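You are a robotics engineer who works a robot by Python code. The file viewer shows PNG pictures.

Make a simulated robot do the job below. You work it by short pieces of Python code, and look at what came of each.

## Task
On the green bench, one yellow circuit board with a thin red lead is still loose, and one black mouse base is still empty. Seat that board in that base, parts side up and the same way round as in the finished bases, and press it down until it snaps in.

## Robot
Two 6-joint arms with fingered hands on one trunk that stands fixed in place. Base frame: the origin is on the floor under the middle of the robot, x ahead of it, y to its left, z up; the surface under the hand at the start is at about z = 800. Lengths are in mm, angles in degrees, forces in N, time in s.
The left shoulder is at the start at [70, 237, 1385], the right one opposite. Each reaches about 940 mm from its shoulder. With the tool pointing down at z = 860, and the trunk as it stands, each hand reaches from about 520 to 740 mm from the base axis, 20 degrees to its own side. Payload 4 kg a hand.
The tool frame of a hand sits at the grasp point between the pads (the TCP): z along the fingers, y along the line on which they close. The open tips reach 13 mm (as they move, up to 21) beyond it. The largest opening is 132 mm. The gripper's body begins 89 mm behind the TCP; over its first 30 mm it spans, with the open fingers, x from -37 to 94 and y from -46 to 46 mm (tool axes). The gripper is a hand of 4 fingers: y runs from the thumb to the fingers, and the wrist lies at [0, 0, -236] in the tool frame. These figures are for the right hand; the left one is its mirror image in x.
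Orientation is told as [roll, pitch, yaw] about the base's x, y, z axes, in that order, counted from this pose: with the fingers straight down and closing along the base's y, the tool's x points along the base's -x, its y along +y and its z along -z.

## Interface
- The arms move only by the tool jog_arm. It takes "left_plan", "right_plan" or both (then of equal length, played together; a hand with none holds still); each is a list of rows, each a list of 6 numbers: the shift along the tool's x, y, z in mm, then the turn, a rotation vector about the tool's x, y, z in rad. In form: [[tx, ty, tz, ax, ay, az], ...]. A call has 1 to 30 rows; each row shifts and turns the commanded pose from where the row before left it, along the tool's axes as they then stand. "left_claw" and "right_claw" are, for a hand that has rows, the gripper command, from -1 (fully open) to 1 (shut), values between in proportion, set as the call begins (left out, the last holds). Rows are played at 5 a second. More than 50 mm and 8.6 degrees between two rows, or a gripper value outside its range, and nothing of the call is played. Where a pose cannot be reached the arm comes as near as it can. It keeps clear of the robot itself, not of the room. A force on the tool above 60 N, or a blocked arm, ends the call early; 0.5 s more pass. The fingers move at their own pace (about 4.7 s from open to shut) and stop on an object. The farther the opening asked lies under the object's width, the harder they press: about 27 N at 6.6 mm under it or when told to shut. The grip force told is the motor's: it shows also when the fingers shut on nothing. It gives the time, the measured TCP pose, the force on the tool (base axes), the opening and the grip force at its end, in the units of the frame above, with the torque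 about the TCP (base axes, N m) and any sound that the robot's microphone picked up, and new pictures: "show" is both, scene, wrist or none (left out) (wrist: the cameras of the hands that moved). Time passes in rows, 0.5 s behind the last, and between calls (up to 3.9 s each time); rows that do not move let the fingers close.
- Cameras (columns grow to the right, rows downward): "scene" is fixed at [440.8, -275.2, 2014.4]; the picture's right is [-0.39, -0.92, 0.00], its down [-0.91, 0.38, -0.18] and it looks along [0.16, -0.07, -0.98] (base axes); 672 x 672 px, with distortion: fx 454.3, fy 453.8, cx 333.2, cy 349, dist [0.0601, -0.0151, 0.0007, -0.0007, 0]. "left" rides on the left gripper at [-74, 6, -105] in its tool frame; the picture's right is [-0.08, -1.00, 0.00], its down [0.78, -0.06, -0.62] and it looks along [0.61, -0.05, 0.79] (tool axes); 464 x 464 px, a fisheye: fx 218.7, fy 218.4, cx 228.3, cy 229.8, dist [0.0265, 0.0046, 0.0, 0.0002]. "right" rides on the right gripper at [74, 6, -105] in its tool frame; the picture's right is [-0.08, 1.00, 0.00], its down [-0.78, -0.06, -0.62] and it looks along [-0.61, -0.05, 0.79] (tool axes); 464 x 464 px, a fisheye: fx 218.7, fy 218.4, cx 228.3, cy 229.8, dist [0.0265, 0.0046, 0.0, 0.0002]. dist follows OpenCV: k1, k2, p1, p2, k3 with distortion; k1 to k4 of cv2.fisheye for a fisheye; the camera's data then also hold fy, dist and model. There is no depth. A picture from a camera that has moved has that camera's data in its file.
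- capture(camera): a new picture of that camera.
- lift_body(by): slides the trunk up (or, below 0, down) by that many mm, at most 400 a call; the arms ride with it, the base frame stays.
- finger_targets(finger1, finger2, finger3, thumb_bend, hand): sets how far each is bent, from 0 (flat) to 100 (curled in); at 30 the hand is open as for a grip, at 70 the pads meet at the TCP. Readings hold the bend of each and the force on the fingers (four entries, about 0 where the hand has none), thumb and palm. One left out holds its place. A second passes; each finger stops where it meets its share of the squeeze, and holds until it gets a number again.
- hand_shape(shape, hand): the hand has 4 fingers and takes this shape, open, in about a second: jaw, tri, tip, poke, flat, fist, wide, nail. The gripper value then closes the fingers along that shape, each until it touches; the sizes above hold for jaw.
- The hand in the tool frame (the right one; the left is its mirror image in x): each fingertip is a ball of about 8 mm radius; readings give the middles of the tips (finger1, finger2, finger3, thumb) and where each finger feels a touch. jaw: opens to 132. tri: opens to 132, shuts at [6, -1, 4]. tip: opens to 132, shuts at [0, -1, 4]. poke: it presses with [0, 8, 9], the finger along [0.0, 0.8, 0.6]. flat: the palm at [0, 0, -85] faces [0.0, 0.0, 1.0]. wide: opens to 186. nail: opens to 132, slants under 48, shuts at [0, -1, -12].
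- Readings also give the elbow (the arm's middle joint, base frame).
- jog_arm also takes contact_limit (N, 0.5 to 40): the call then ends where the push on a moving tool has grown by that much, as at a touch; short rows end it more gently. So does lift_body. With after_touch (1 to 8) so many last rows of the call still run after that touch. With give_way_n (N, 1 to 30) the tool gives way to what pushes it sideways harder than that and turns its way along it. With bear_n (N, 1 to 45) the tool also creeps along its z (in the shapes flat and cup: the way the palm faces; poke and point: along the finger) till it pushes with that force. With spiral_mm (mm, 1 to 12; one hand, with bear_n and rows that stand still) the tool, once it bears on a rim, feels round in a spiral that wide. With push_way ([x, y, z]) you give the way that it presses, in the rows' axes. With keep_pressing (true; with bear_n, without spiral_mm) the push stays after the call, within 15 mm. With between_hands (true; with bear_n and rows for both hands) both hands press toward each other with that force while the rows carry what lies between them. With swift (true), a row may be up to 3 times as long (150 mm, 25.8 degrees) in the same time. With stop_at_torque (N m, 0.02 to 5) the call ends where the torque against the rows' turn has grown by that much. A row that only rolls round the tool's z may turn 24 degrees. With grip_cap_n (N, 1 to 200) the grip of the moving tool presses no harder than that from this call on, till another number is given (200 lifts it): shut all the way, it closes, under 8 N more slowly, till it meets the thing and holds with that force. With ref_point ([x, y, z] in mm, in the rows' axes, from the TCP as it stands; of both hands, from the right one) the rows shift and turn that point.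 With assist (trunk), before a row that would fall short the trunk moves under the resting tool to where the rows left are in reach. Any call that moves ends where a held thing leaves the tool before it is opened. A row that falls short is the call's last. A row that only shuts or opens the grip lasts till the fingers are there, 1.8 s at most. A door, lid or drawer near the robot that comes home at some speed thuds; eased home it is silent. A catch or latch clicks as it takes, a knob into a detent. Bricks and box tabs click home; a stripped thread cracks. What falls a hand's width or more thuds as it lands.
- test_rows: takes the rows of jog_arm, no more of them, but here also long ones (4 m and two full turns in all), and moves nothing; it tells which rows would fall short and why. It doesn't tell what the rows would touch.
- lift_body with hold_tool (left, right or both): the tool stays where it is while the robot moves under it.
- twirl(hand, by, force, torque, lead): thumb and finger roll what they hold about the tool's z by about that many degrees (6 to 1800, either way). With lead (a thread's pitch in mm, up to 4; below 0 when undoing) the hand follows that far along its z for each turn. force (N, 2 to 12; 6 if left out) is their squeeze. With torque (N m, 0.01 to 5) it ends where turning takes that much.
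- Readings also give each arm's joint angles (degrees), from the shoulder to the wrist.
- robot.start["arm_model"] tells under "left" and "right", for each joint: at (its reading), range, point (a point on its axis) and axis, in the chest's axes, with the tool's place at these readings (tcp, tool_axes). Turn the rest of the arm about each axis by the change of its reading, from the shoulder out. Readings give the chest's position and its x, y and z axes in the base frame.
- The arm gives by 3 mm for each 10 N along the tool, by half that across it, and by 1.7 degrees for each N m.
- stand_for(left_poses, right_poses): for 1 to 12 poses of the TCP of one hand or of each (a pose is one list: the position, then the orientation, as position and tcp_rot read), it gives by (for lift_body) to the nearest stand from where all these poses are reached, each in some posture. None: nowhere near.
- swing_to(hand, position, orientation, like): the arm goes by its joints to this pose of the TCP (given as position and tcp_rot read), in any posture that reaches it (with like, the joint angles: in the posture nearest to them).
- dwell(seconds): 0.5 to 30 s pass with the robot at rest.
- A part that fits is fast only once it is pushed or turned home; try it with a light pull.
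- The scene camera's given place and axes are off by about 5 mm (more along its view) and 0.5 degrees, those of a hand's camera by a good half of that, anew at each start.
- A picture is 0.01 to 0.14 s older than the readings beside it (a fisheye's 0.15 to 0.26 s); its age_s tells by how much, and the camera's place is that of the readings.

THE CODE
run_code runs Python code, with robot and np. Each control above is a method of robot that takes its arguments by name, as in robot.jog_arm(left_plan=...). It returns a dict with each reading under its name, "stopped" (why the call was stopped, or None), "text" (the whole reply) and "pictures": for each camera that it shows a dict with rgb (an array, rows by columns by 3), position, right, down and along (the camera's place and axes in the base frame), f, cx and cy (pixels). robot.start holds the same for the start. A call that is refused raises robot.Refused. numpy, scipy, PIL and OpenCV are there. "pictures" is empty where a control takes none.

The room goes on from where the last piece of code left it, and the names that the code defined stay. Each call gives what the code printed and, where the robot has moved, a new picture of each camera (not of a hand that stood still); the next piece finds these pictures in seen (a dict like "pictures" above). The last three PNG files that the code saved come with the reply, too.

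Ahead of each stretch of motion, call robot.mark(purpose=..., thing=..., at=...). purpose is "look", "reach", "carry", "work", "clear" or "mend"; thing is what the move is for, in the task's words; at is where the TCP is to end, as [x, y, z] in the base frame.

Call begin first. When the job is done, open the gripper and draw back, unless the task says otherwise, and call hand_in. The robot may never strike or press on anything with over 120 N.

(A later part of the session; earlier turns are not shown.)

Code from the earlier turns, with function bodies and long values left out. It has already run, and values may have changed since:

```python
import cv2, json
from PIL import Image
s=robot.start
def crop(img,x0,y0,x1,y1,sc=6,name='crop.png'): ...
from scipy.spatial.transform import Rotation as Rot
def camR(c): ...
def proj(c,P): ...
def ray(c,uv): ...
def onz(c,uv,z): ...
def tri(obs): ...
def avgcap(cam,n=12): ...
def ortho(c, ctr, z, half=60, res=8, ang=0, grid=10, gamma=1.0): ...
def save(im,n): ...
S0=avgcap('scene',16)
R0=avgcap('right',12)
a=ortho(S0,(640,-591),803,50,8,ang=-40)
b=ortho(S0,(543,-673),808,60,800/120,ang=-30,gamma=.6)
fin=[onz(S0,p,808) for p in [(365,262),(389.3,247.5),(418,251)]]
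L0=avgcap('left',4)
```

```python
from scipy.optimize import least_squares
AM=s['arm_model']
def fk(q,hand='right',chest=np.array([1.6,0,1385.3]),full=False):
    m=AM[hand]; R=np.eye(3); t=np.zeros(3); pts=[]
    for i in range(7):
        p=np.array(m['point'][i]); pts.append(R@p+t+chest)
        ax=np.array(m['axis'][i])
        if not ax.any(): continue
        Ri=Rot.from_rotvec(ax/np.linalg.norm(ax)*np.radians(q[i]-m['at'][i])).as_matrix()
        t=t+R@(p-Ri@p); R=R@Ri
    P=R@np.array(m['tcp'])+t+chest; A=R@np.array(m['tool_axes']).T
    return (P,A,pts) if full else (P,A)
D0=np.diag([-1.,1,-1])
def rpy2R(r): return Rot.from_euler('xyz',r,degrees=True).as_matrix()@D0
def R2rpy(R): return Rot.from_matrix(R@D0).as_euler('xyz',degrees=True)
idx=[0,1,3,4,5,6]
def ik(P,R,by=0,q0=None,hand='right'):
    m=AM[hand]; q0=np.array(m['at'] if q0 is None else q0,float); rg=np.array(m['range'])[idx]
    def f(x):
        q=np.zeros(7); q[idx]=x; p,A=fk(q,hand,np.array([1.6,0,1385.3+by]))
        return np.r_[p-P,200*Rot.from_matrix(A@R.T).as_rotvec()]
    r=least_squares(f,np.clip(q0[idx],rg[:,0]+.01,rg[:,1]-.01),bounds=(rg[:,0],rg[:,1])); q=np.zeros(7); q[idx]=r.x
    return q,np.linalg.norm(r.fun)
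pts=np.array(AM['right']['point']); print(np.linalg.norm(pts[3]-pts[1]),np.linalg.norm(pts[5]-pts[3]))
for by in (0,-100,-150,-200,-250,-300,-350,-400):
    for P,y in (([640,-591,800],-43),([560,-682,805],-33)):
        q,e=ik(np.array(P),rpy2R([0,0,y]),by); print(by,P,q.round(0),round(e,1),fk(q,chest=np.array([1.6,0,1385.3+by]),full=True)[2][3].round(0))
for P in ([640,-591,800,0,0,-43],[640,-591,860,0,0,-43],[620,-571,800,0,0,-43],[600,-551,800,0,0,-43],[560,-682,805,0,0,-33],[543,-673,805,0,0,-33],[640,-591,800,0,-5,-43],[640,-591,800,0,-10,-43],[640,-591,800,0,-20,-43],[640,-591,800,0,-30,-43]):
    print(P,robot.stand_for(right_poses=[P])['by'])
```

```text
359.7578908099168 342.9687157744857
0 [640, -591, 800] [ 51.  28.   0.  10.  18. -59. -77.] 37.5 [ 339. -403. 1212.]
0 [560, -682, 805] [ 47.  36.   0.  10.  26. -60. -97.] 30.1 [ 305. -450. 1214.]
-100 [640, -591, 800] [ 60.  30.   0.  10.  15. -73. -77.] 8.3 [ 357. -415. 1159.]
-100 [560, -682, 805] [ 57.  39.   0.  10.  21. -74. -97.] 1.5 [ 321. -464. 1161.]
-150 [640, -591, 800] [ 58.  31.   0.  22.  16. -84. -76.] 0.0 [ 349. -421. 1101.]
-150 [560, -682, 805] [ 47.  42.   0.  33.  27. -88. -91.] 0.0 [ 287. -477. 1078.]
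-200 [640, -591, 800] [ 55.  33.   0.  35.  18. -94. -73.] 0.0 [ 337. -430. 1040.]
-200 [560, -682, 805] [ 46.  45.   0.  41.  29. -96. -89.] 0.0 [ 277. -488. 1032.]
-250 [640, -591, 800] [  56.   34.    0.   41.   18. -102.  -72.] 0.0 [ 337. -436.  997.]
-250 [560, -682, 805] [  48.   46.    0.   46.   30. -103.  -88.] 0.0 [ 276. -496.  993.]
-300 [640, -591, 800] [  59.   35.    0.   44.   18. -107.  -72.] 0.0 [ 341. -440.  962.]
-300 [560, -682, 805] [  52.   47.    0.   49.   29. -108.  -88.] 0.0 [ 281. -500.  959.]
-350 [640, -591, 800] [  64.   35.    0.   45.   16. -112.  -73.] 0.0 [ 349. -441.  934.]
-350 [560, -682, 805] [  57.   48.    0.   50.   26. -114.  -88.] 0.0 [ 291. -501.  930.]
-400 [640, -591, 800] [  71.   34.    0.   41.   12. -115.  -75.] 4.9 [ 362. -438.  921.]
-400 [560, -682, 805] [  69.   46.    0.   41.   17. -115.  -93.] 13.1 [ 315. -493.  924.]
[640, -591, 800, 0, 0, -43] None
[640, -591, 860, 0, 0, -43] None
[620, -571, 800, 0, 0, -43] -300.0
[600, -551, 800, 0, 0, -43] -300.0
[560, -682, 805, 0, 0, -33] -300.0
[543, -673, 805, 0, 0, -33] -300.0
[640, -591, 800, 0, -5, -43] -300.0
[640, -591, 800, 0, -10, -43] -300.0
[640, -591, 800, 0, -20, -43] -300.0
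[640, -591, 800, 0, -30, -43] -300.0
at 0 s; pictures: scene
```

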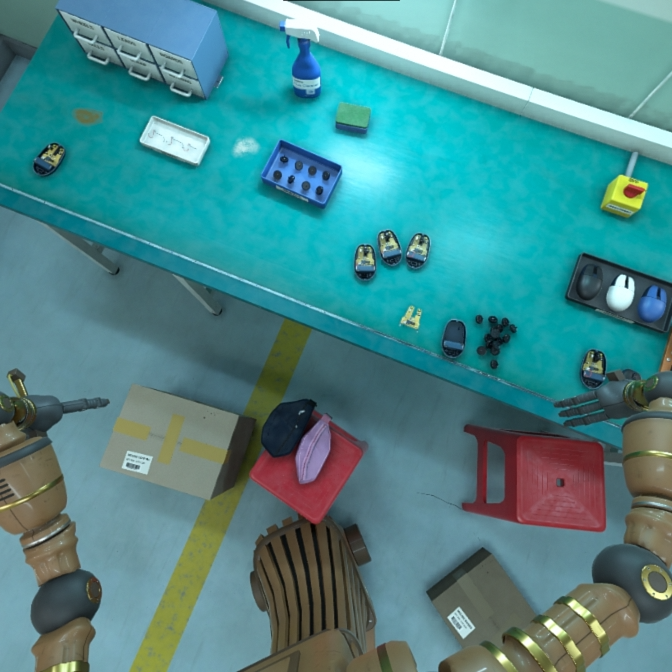

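```python
last=dict(s)
def pose(r=None):
    r=r or last
    return np.array(r['right_position'],float),rpy2R(r['right_tcp_rot'])
def rows_from(P0,R0_,poses):
    rows=[];P,R=P0,R0_
    for Pn,Rn in poses:
        rows.append(list(map(float,np.r_[R.T@(Pn-P),Rot.from_matrix(R.T@Rn).as_rotvec()])));P,R=Pn,Rn
    return rows
def path(P0,R0_,P1,R1,n,via=None,smooth=True):
    t=np.arange(1,n+1)/n
    if smooth: t=t*t*(3-2*t)
    rv=Rot.from_matrix(R0_.T@R1).as_rotvec(); P1=np.array(P1,float)
    cp=[P0]+[np.array(v,float) for v in (via or [])]+[P1]
    def bez(u):
        p=list(cp)
        while len(p)>1: p=[a*(1-u)+b*u for a,b in zip(p[:-1],p[1:])]
        return p[0]
    return [(bez(u),R0_@Rot.from_rotvec(rv*u).as_matrix()) for u in t]
def plan(P1,rpy,n,via=None,start=None,smooth=True):
    P0,R0_=start or pose()
    return rows_from(P0,R0_,path(P0,R0_,P1,rpy2R(rpy),n,via,smooth))
def show(r):
    global last
    last=r
    print('\n'.join(l for l in r['text'].split('\n') if not l.startswith('left_')))
print(robot.test_rows(right_plan=plan([535,-665,868],[0,0,-25],14))['text'])
print(robot.test_rows(right_plan=plan([640,-591,800],[0,0,-43],20))['text'])
for by in (-150,-180,-200,-220): print(by,ik(*pose(),by))
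print(ik(np.array([535,-665,868]),rpy2R([0,0,-25]),0),ik(np.array([535,-665,868]),rpy2R([0,0,-25]),-230))
```

```text
every row is in reach
right fingertips at the last pose, as now bent (base frame): [[546.0, -588.0, 864.0], [567.0, -598.0, 864.0], [588.0, -607.0, 864.0], [504.0, -732.0, 865.0]]
right hand would fall short: row 14, 15, 16, 17, 18, 19 (row 14: the arm is stretched; short by 23.0 mm and 2.0 degrees; the last pose is in reach with the trunk moved by -150.0 mm; with assist the robot looks for a place from which the rows are in reach)
right fingertips at the last pose, as now bent (base frame): [[675.0, -521.0, 796.0], [691.0, -537.0, 796.0], [708.0, -552.0, 796.0], [590.0, -646.0, 797.0]]
-150 (array([ -10.83,   90.01,    0.  ,   39.65,   98.74,  -87.63, -140.98]), np.float64(21.037600668718863))
-180 (array([  -2.93,   90.01,    0.  ,   39.13,   92.66,  -92.95, -141.01]), np.float64(22.33942053591845))
-200 (array([   2.41,   90.01,    0.  ,   39.12,   88.51,  -96.32, -140.98]), np.float64(22.368858776388407))
-220 (array([   7.74,   90.01,    0.  ,   39.38,   84.37,  -99.55, -140.94]), np.float64(21.722048303343765))
(array([ 39.34,  39.94,   0.  ,  31.  ,  30.33, -79.53, -99.04]), np.float64(5.2599287095984865e-12)) (array([  40.94,   51.34,    0.  ,   61.55,   39.05, -110.58,  -88.42]), np.float64(2.0067338417550498e-13))
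at 0 s; pictures: scene
```

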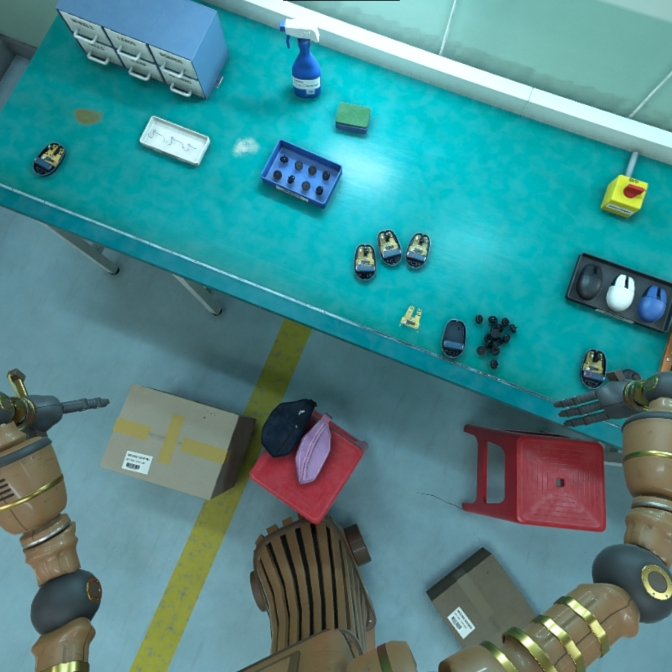

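```python
P,R=pose(s)
camT=R.T@(R0['position']-P); camA=camR(R0)@R
print(camT,camA)
def vcam(P,R):
    c=dict(R0); A=camA@R.T
    c['position']=P+R@camT; c['right'],c['down'],c['along']=A; return c
def frame(ctr,ang,z):
    a=np.radians(ang); u=np.array([np.cos(a),np.sin(a),0]); l=np.array([-np.sin(a),np.cos(a),0])
    return lambda pts:np.array([np.array([ctr[0],ctr[1],z])+p[0]*u+p[1]*l+(np.array([0,0,p[2]]) if len(p)>2 else 0) for p in pts])
bo=frame((640,-591),-43,802)([(-23,26),(-23,-25),(35,-20),(35,17)])
ba=frame((543,-673),-33,808)([(-53,31),(-53,-31),(55,-31),(55,31)])
ims=[]
for P,y in (([548,-660,860],0),([548,-655,860],-10),([545,-650,858],-15)):
    c=vcam(np.array(P,float),rpy2R([0,0,y])); im=R0['rgb'].copy()
    for o in (bo,ba): cv2.polylines(im,[proj(c,o).astype(np.int32)],True,(255,255,0),1)
    ims.append(im); print(ik(np.array(P),rpy2R([0,0,y]),0), robot.test_rows(right_plan=plan(P,[0,0,y],14))['text'])
save(np.hstack(ims),'a.png')
```

```text
[  74.09    5.94 -106.51] [[-0.08  1.   -0.  ]
 [-0.78 -0.06 -0.62]
 [-0.62 -0.05  0.79]]
(array([  46.51,   37.84,    0.  ,   19.9 ,   25.96,  -74.7 , -126.73]), np.float64(4.300216522904783e-13)) every row is in reach
right fingertips at the last pose, as now bent (base frame): [[526.0, -586.0, 856.0], [549.0, -586.0, 856.0], [572.0, -586.0, 856.0], [549.0, -735.0, 857.0]]
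(array([  43.68,   37.85,    0.  ,   24.59,   27.14,  -76.6 , -115.  ]), np.float64(2.284108410864242e-12)) every row is in reach
right fingertips at the last pose, as now bent (base frame): [[539.0, -578.0, 856.0], [561.0, -582.0, 856.0], [584.0, -586.0, 856.0], [535.0, -729.0, 857.0]]
(array([  40.48,   38.  ,    0.  ,   29.31,   28.58,  -78.19, -108.26]), np.float64(5.729973243042031e-13)) every row is in reach
right fingertips at the last pose, as now bent (base frame): [[543.0, -572.0, 854.0], [565.0, -578.0, 854.0], [587.0, -584.0, 854.0], [526.0, -722.0, 855.0]]
at 0 s; pictures: scene, a.png
```

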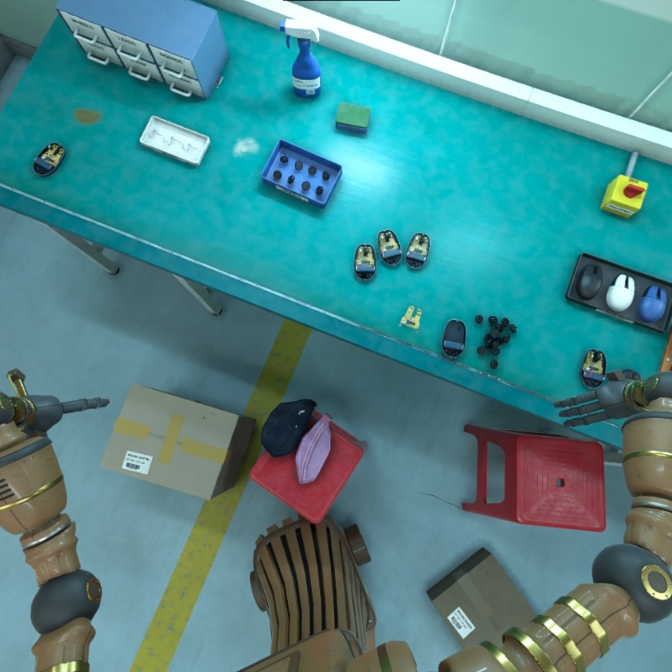

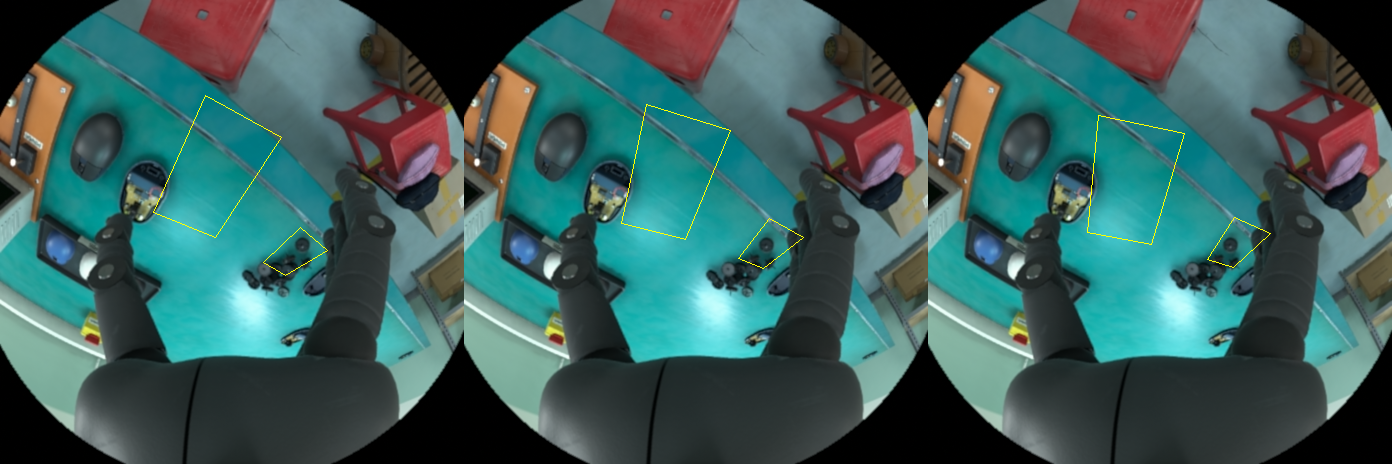

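```python
robot.mark(purpose='reach',thing='loose yellow circuit board',at=[550,-650,855])
r=robot.jog_arm(right_plan=plan([550,-650,855],[0,0,-10],14,via=[[430,-730,925]]))
show(r)
R1=avgcap('right',12); R1['pose']=pose(); R0['pose']=pose(s)
print(R1['position'],pose()[1].T@(R1['position']-pose()[0]))
crop(R1['rgb'],135,85,285,255,7,'a.png')
crop(R1['rgb'],255,200,355,290,11,'b.png')
save(ortho(R1,(543,-673),805,60,9,ang=-33,gamma=.6),'c.png')
```

```text
time: 3.4
right_position: [550.5, -648.1, 855.7]
right_tcp_rot: [0.1, 0.1, -9.9]
right_wrist_force: [1.4, -0.1, -0.1]
right_wrist_torque: [0.0, 0.0, 0.01]
right_finger_gap: 131.9
right_gripper_force: 0.0
right_shape: jaw
right_bend: [30.0, 30.0, 30.0, 30.0]
right_finger forces: [0.0, 0.0, 0.1, 0.1, 0.1, 0.0]
right_fingertips: [[22.7, 73.9, 4.8], [0.0, 73.9, 4.9], [-23.4, 74.1, 4.7], [-0.4, -74.8, 3.5]]
right_joint angles: [44.8, 37.1, 0.0, 22.9, 26.3, -75.9, -115.1]
right_elbow: [294.2, -454.4, 1206.5]
right joints allow a turn about the tool's z of: [280.0, -50.0]
trunk travel left (down, up): [-868.0, 72.0]
chest position: [1.5, -0.0, 1385.3]
chest axes: [[1.0, 0.0001, -0.0002], [-0.0001, 1.0, 0.0001], [0.0002, -0.0001, 1.0]]
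[ 479.  -630.5  961.3] [  73.65    5.23 -105.46]
at 3 s; pictures: scene, right, a.png, b.png, c.png
```

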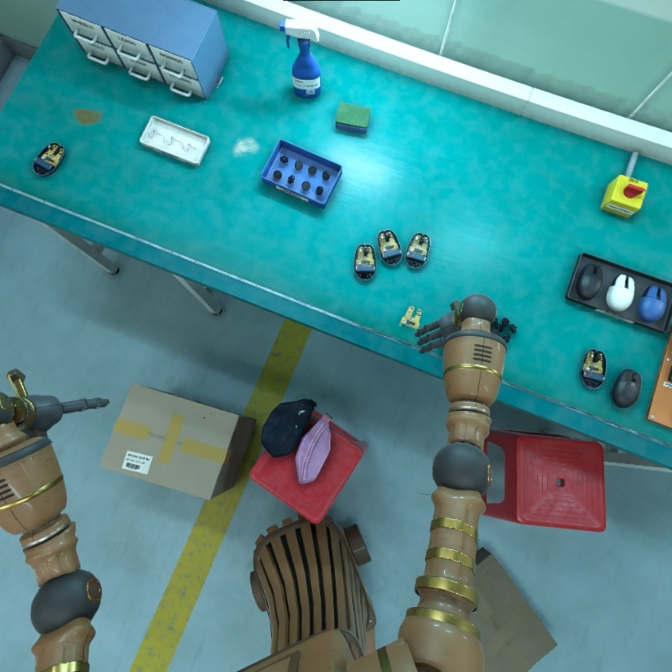

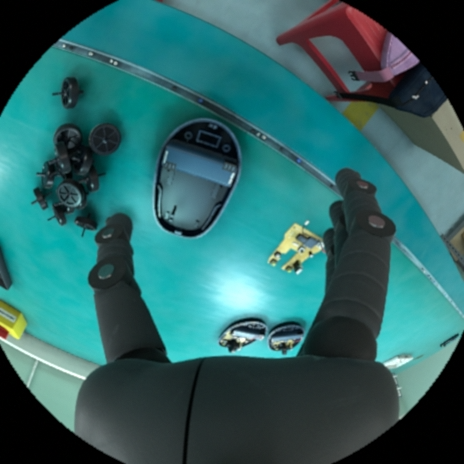

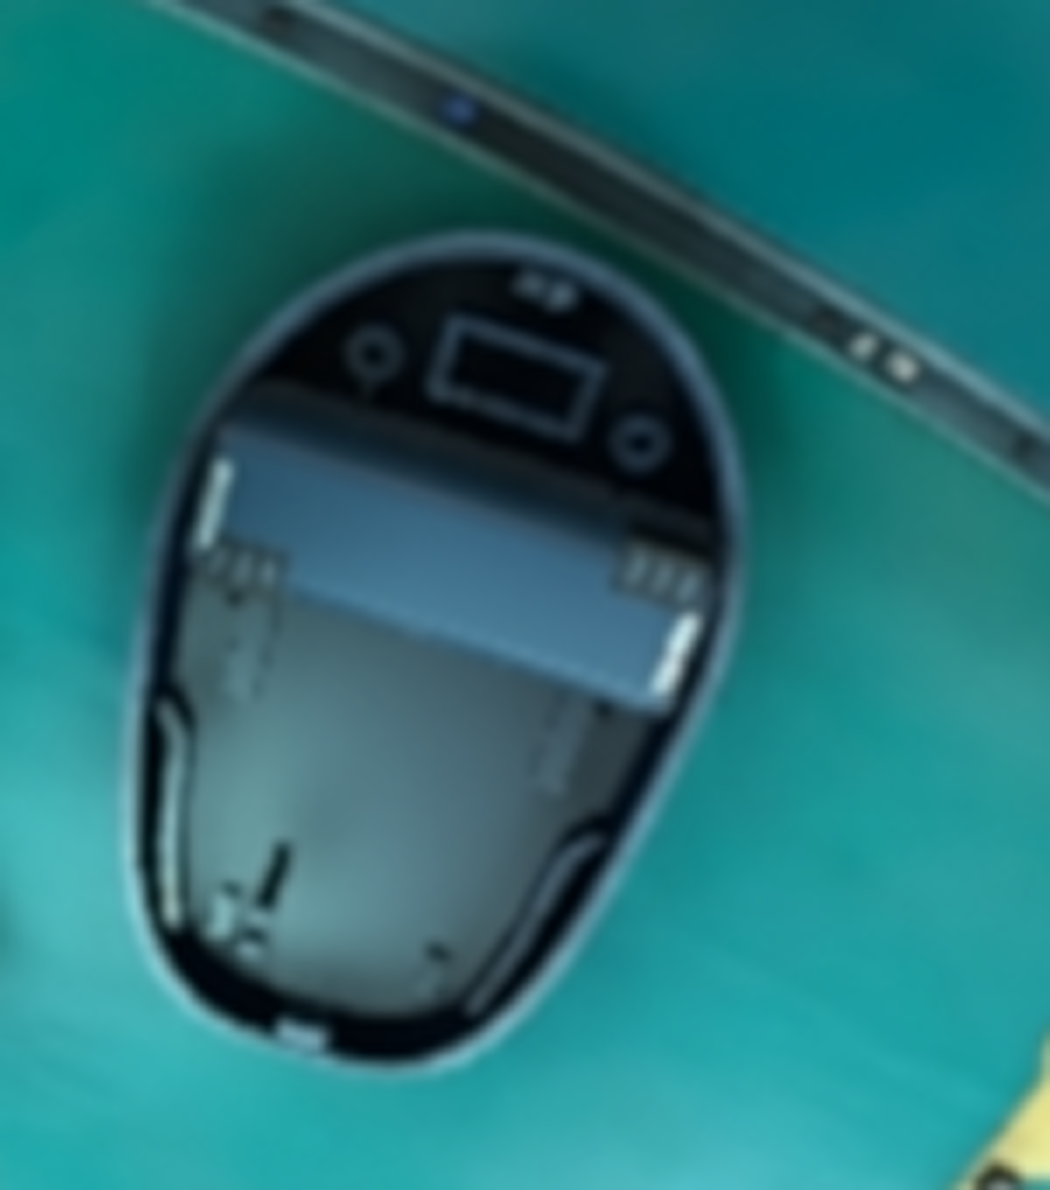

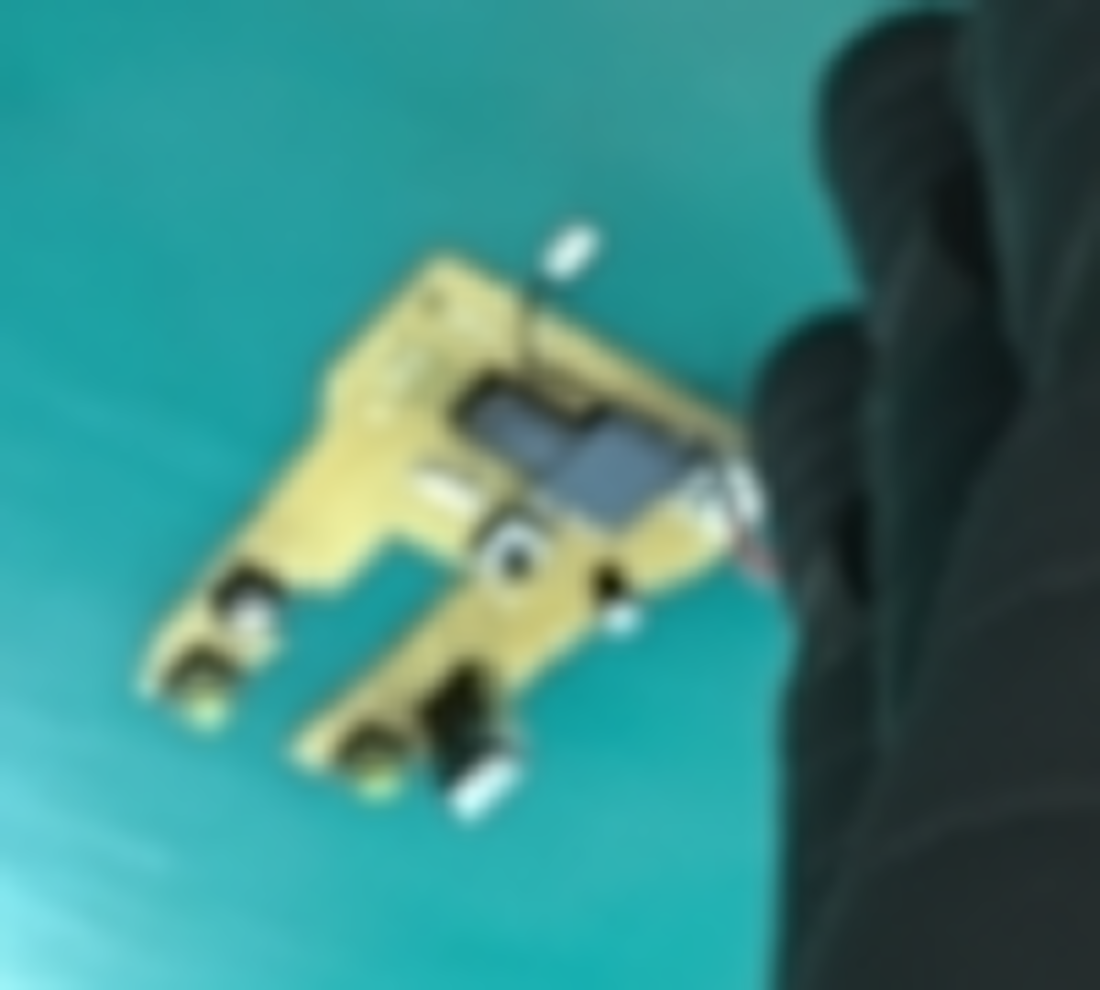

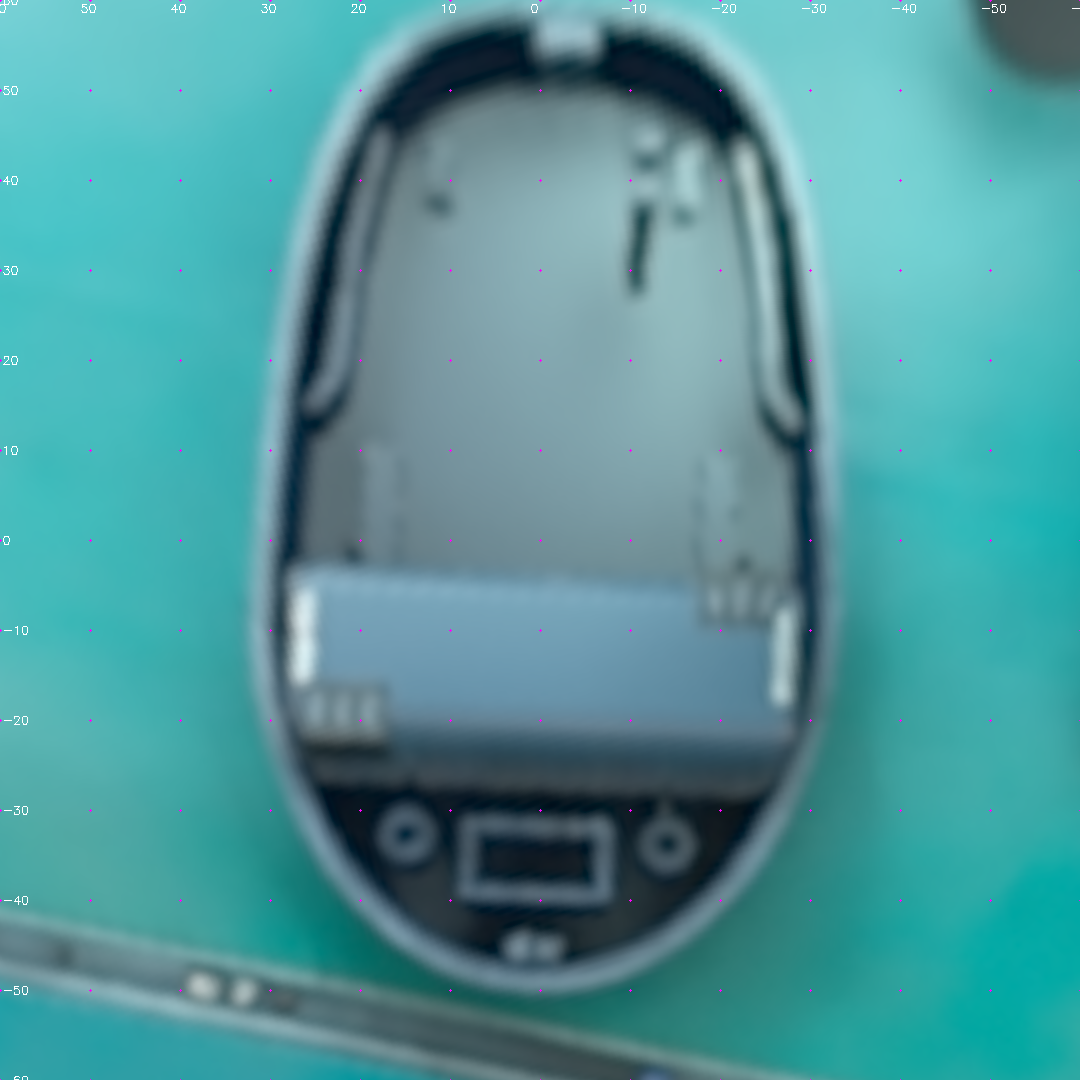

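```python
print('knee',tri([(S0,(257,591)),(L0,(223,223.5))]))
print('stool',tri([(S0,(316,523)),(L0,(304,246))]),tri([(S0,(250,475)),(L0,(283,196))]))
print('box',tri([(S0,(100,465)),(L0,(148,117))]),tri([(S0,(209,500)),(L0,(231,187))]))
def sharp(c,sig=1.1,it=25):
    im=(c['rgbf']/255).astype(np.float32)+1e-3; e=im.copy()
    for i in range(it):
        e=e*cv2.GaussianBlur(im/np.maximum(cv2.GaussianBlur(e,(0,0),sig),1e-4),(0,0),sig)
    d=dict(c); d['rgbf']=e*255; d['rgb']=np.clip(e*255,0,255).astype(np.uint8); return d
R1=dict(avgcap('right',40),pose=pose())
R1s=sharp(R1,0.9,20)
save(ortho(R1s,(543,-673),805,60,9,ang=-34,gamma=.6),'a.png')
save(ortho(R1s,(640,-591),802,50,10,ang=-43,gamma=.9),'b.png')
crop(R1s['rgb'],210,305,315,365,12,'c.png')
```

```text
knee (array([  2.82, 222.57,  78.59]), [array([ 1.71, -2.44]), array([-1.46,  0.88])])
stool (array([ 199.35, -115.86,  460.26]), [array([ 0.59, -1.36]), array([-0.85,  0.62])]) (array([421.37,  28.39, 456.28]), [array([ 0.59, -1.34]), array([-1.01,  0.81])])
box (array([652.76, 504.93, 372.72]), [array([ 0.83, -0.66]), array([-0.84,  0.41])]) (array([396.2 , 205.01, 367.31]), [array([ 0.44, -0.65]), array([-0.53,  0.36])])
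at 3 s; pictures: a.png, b.png, c.png
```

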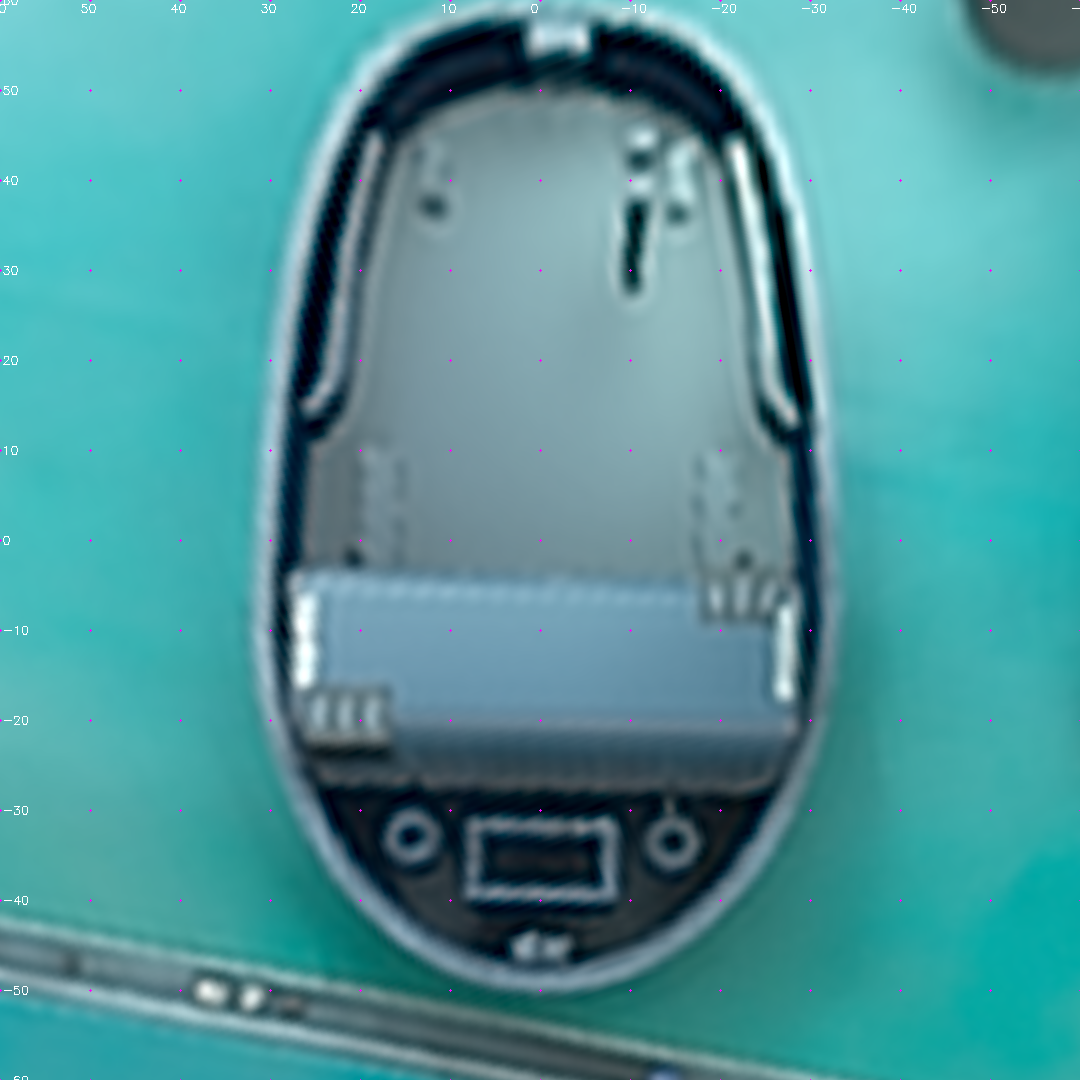

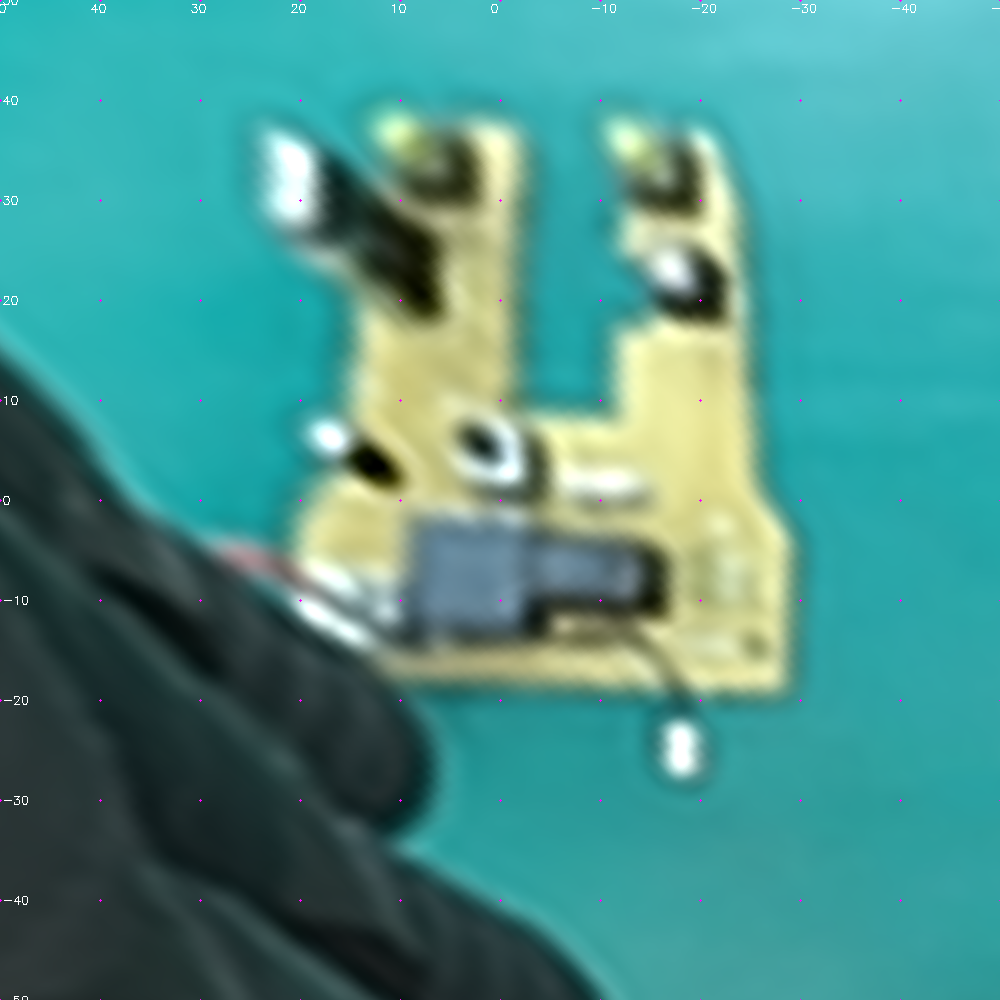

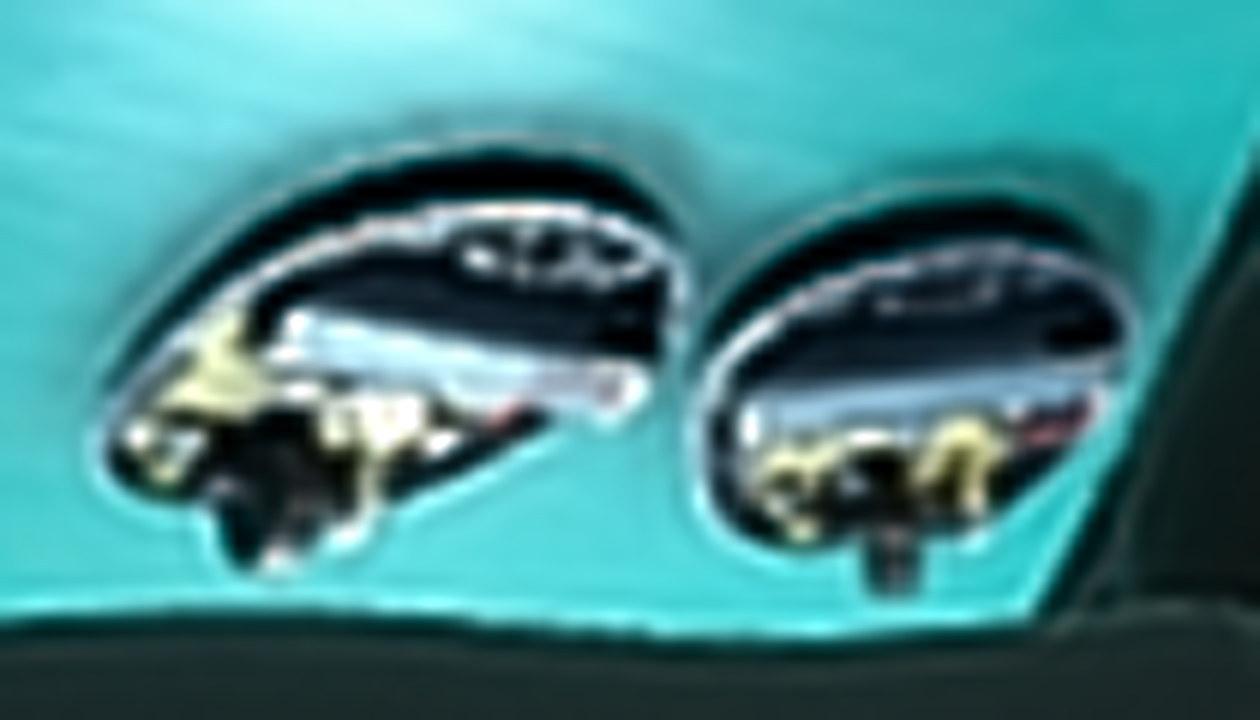

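```python
robot.mark(purpose='reach',thing='loose yellow circuit board',at=[645,-598,842])
r=robot.lift_body(by=-220,hold_tool='right'); show(r)
r=robot.hand_shape(shape='nail',hand='right'); show(r)
R2=dict(avgcap('right',30),pose=pose())
print(R2['position'],pose()[1].T@(R2['position']-pose()[0]))
R2s=sharp(R2,0.9,20)
save(ortho(R2s,(640,-591),802,50,10,ang=-43,gamma=.9),'b.png')
print(robot.test_rows(right_plan=plan([650,-603,795],[0,0,-44],14))['text'])
```

```text
time: 7.1
right_position: [549.6, -650.0, 856.2]
right_tcp_rot: [0.1, 0.0, -9.9]
right_wrist_force: [0.1, -0.1, -0.2]
right_wrist_torque: [0.06, 0.01, 0.0]
right_finger_gap: 131.9
right_gripper_force: 0.1
right_shape: jaw
right_bend: [30.0, 30.0, 30.0, 30.0]
right_finger forces: [0.0, 0.0, 0.0, 0.1, 0.1, 0.1]
right_fingertips: [[22.7, 73.9, 4.8], [0.0, 73.9, 4.9], [-23.4, 74.1, 4.7], [-0.4, -74.8, 3.5]]
right_joint angles: [41.7, 47.8, 0.0, 59.7, 35.9, -108.9, -103.3]
right_elbow: [252.5, -502.8, 1008.5]
trunk travel left (down, up): [-648.0, 292.0]
chest position: [0.3, -1.2, 1165.7]
chest axes: [[1.0, 0.0001, -0.0003], [-0.0001, 1.0, 0.0001], [0.0003, -0.0001, 1.0]]
time: 8.0
right_position: [549.9, -650.1, 855.9]
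right_tcp_rot: [0.1, 0.1, -9.9]
right_wrist_force: [0.7, 0.0, -0.5]
right_wrist_torque: [0.01, -0.05, 0.01]
right_finger_gap: 132.0
right_gripper_force: 0.0
right_shape: nail
right_bend: [4.0, 30.0, 4.0, 24.0]
right_finger forces: [0.0, 0.0, 0.0, 0.1, 0.0, 0.1]
right_fingertips: [[22.4, 100.0, -8.8], [0.0, 73.9, 4.9], [-23.4, 99.2, -9.4], [1.2, -75.9, 4.6]]
right_joint angles: [41.8, 47.8, 0.0, 59.6, 35.8, -108.9, -103.4]
right_elbow: [252.5, -502.8, 1008.5]
trunk travel left (down, up): [-648.0, 292.0]
chest position: [0.5, -1.2, 1165.7]
chest axes: [[1.0, 0.0001, -0.0004], [-0.0001, 1.0, 0.0001], [0.0004, -0.0001, 1.0]]
[ 479.5 -630.8  961.8] [  72.85    7.09 -105.76]
every row is in reach
right fingertips at the last pose, as now bent (base frame): [[704.0, -516.0, 805.0], [703.0, -550.0, 791.0], [737.0, -548.0, 805.0], [598.0, -657.0, 792.0]]
at 8 s; pictures: scene, left, b.png
```

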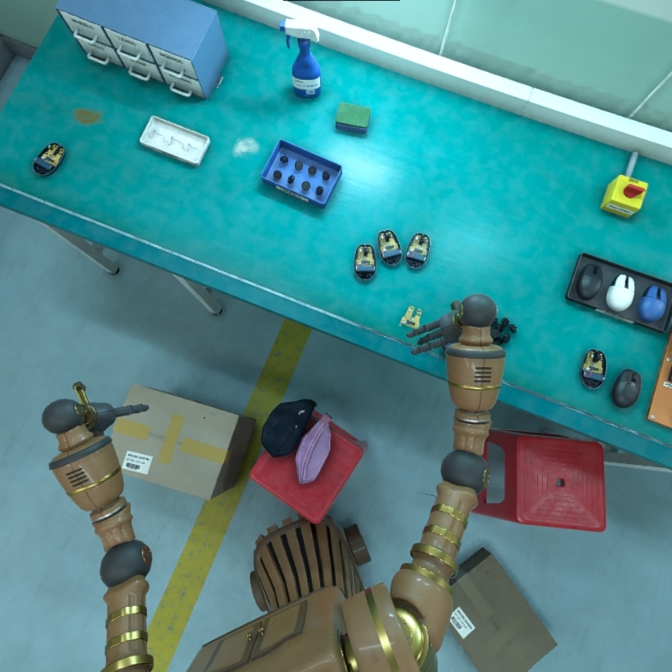

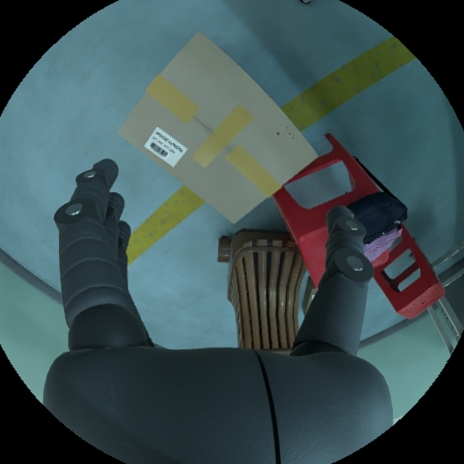

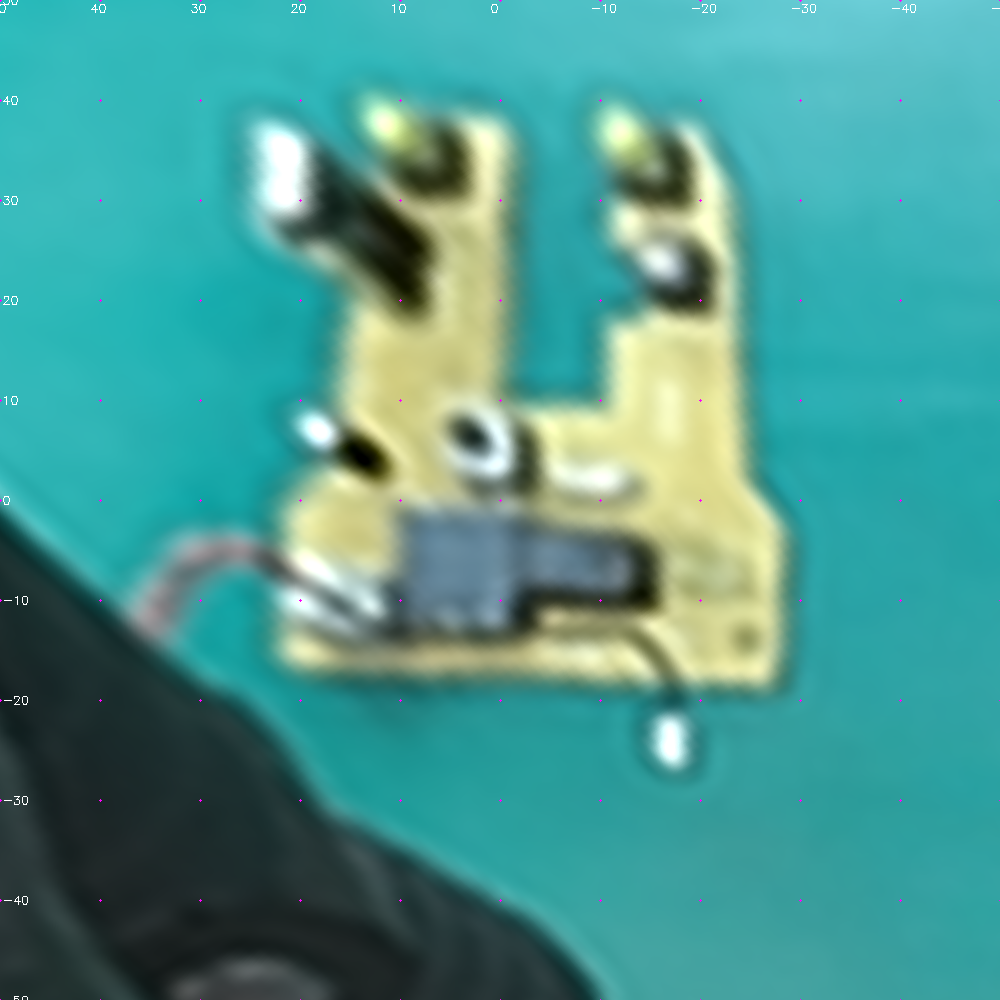

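```python
def claw(g): return float(1-2*g/132)
robot.mark(purpose='reach',thing='loose yellow circuit board',at=[650,-600,843])
r=robot.jog_arm(right_plan=plan([650,-600,843],[0,0,-44],14),right_claw=claw(48)); show(r)
R3=dict(avgcap('right',30),pose=pose())
print(R3['position'],pose()[1].T@(R3['position']-pose()[0]))
R3s=sharp(R3,0.9,20)
save(ortho(R3s,(640,-591),802,50,10,ang=-43,gamma=.9),'a.png')
save(ortho(R3s,(543,-673),805,60,9,ang=-34,gamma=.6),'b.png')
crop(R3s['rgb'],140,110,340,290,6,'c.png')
```

```text
time: 11.1
right_position: [652.6, -600.0, 842.6]
right_tcp_rot: [0.0, 0.1, -43.9]
right_wrist_force: [-0.6, -0.2, 0.3]
right_wrist_torque: [-0.02, 0.02, -0.01]
right_finger_gap: 48.3
right_gripper_force: 0.1
right_shape: nail
right_bend: [2.0, 59.0, 2.0, 42.0]
right_finger forces: [0.0, 0.1, 0.0, 0.1, 0.0, 0.1]
right_fingertips: [[22.1, 101.4, -11.0], [0.7, 31.8, -11.3], [-23.2, 100.5, -11.3], [-0.4, -34.3, -13.6]]
right_joint angles: [63.8, 33.0, 0.0, 30.9, 14.1, -98.2, -74.2]
right_elbow: [355.9, -431.2, 1059.6]
right joints allow a turn about the tool's z of: [240.0, -90.0]
trunk travel left (down, up): [-648.0, 292.0]
chest position: [0.4, -1.3, 1165.7]
chest axes: [[1.0, 0.0001, -0.0003], [-0.0001, 1.0, 0.0002], [0.0003, -0.0002, 1.0]]
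[ 603.2 -544.1  949.1] [  74.54    6.02 -106.37]
at 11 s; pictures: scene, right, a.png, b.png, c.png
```

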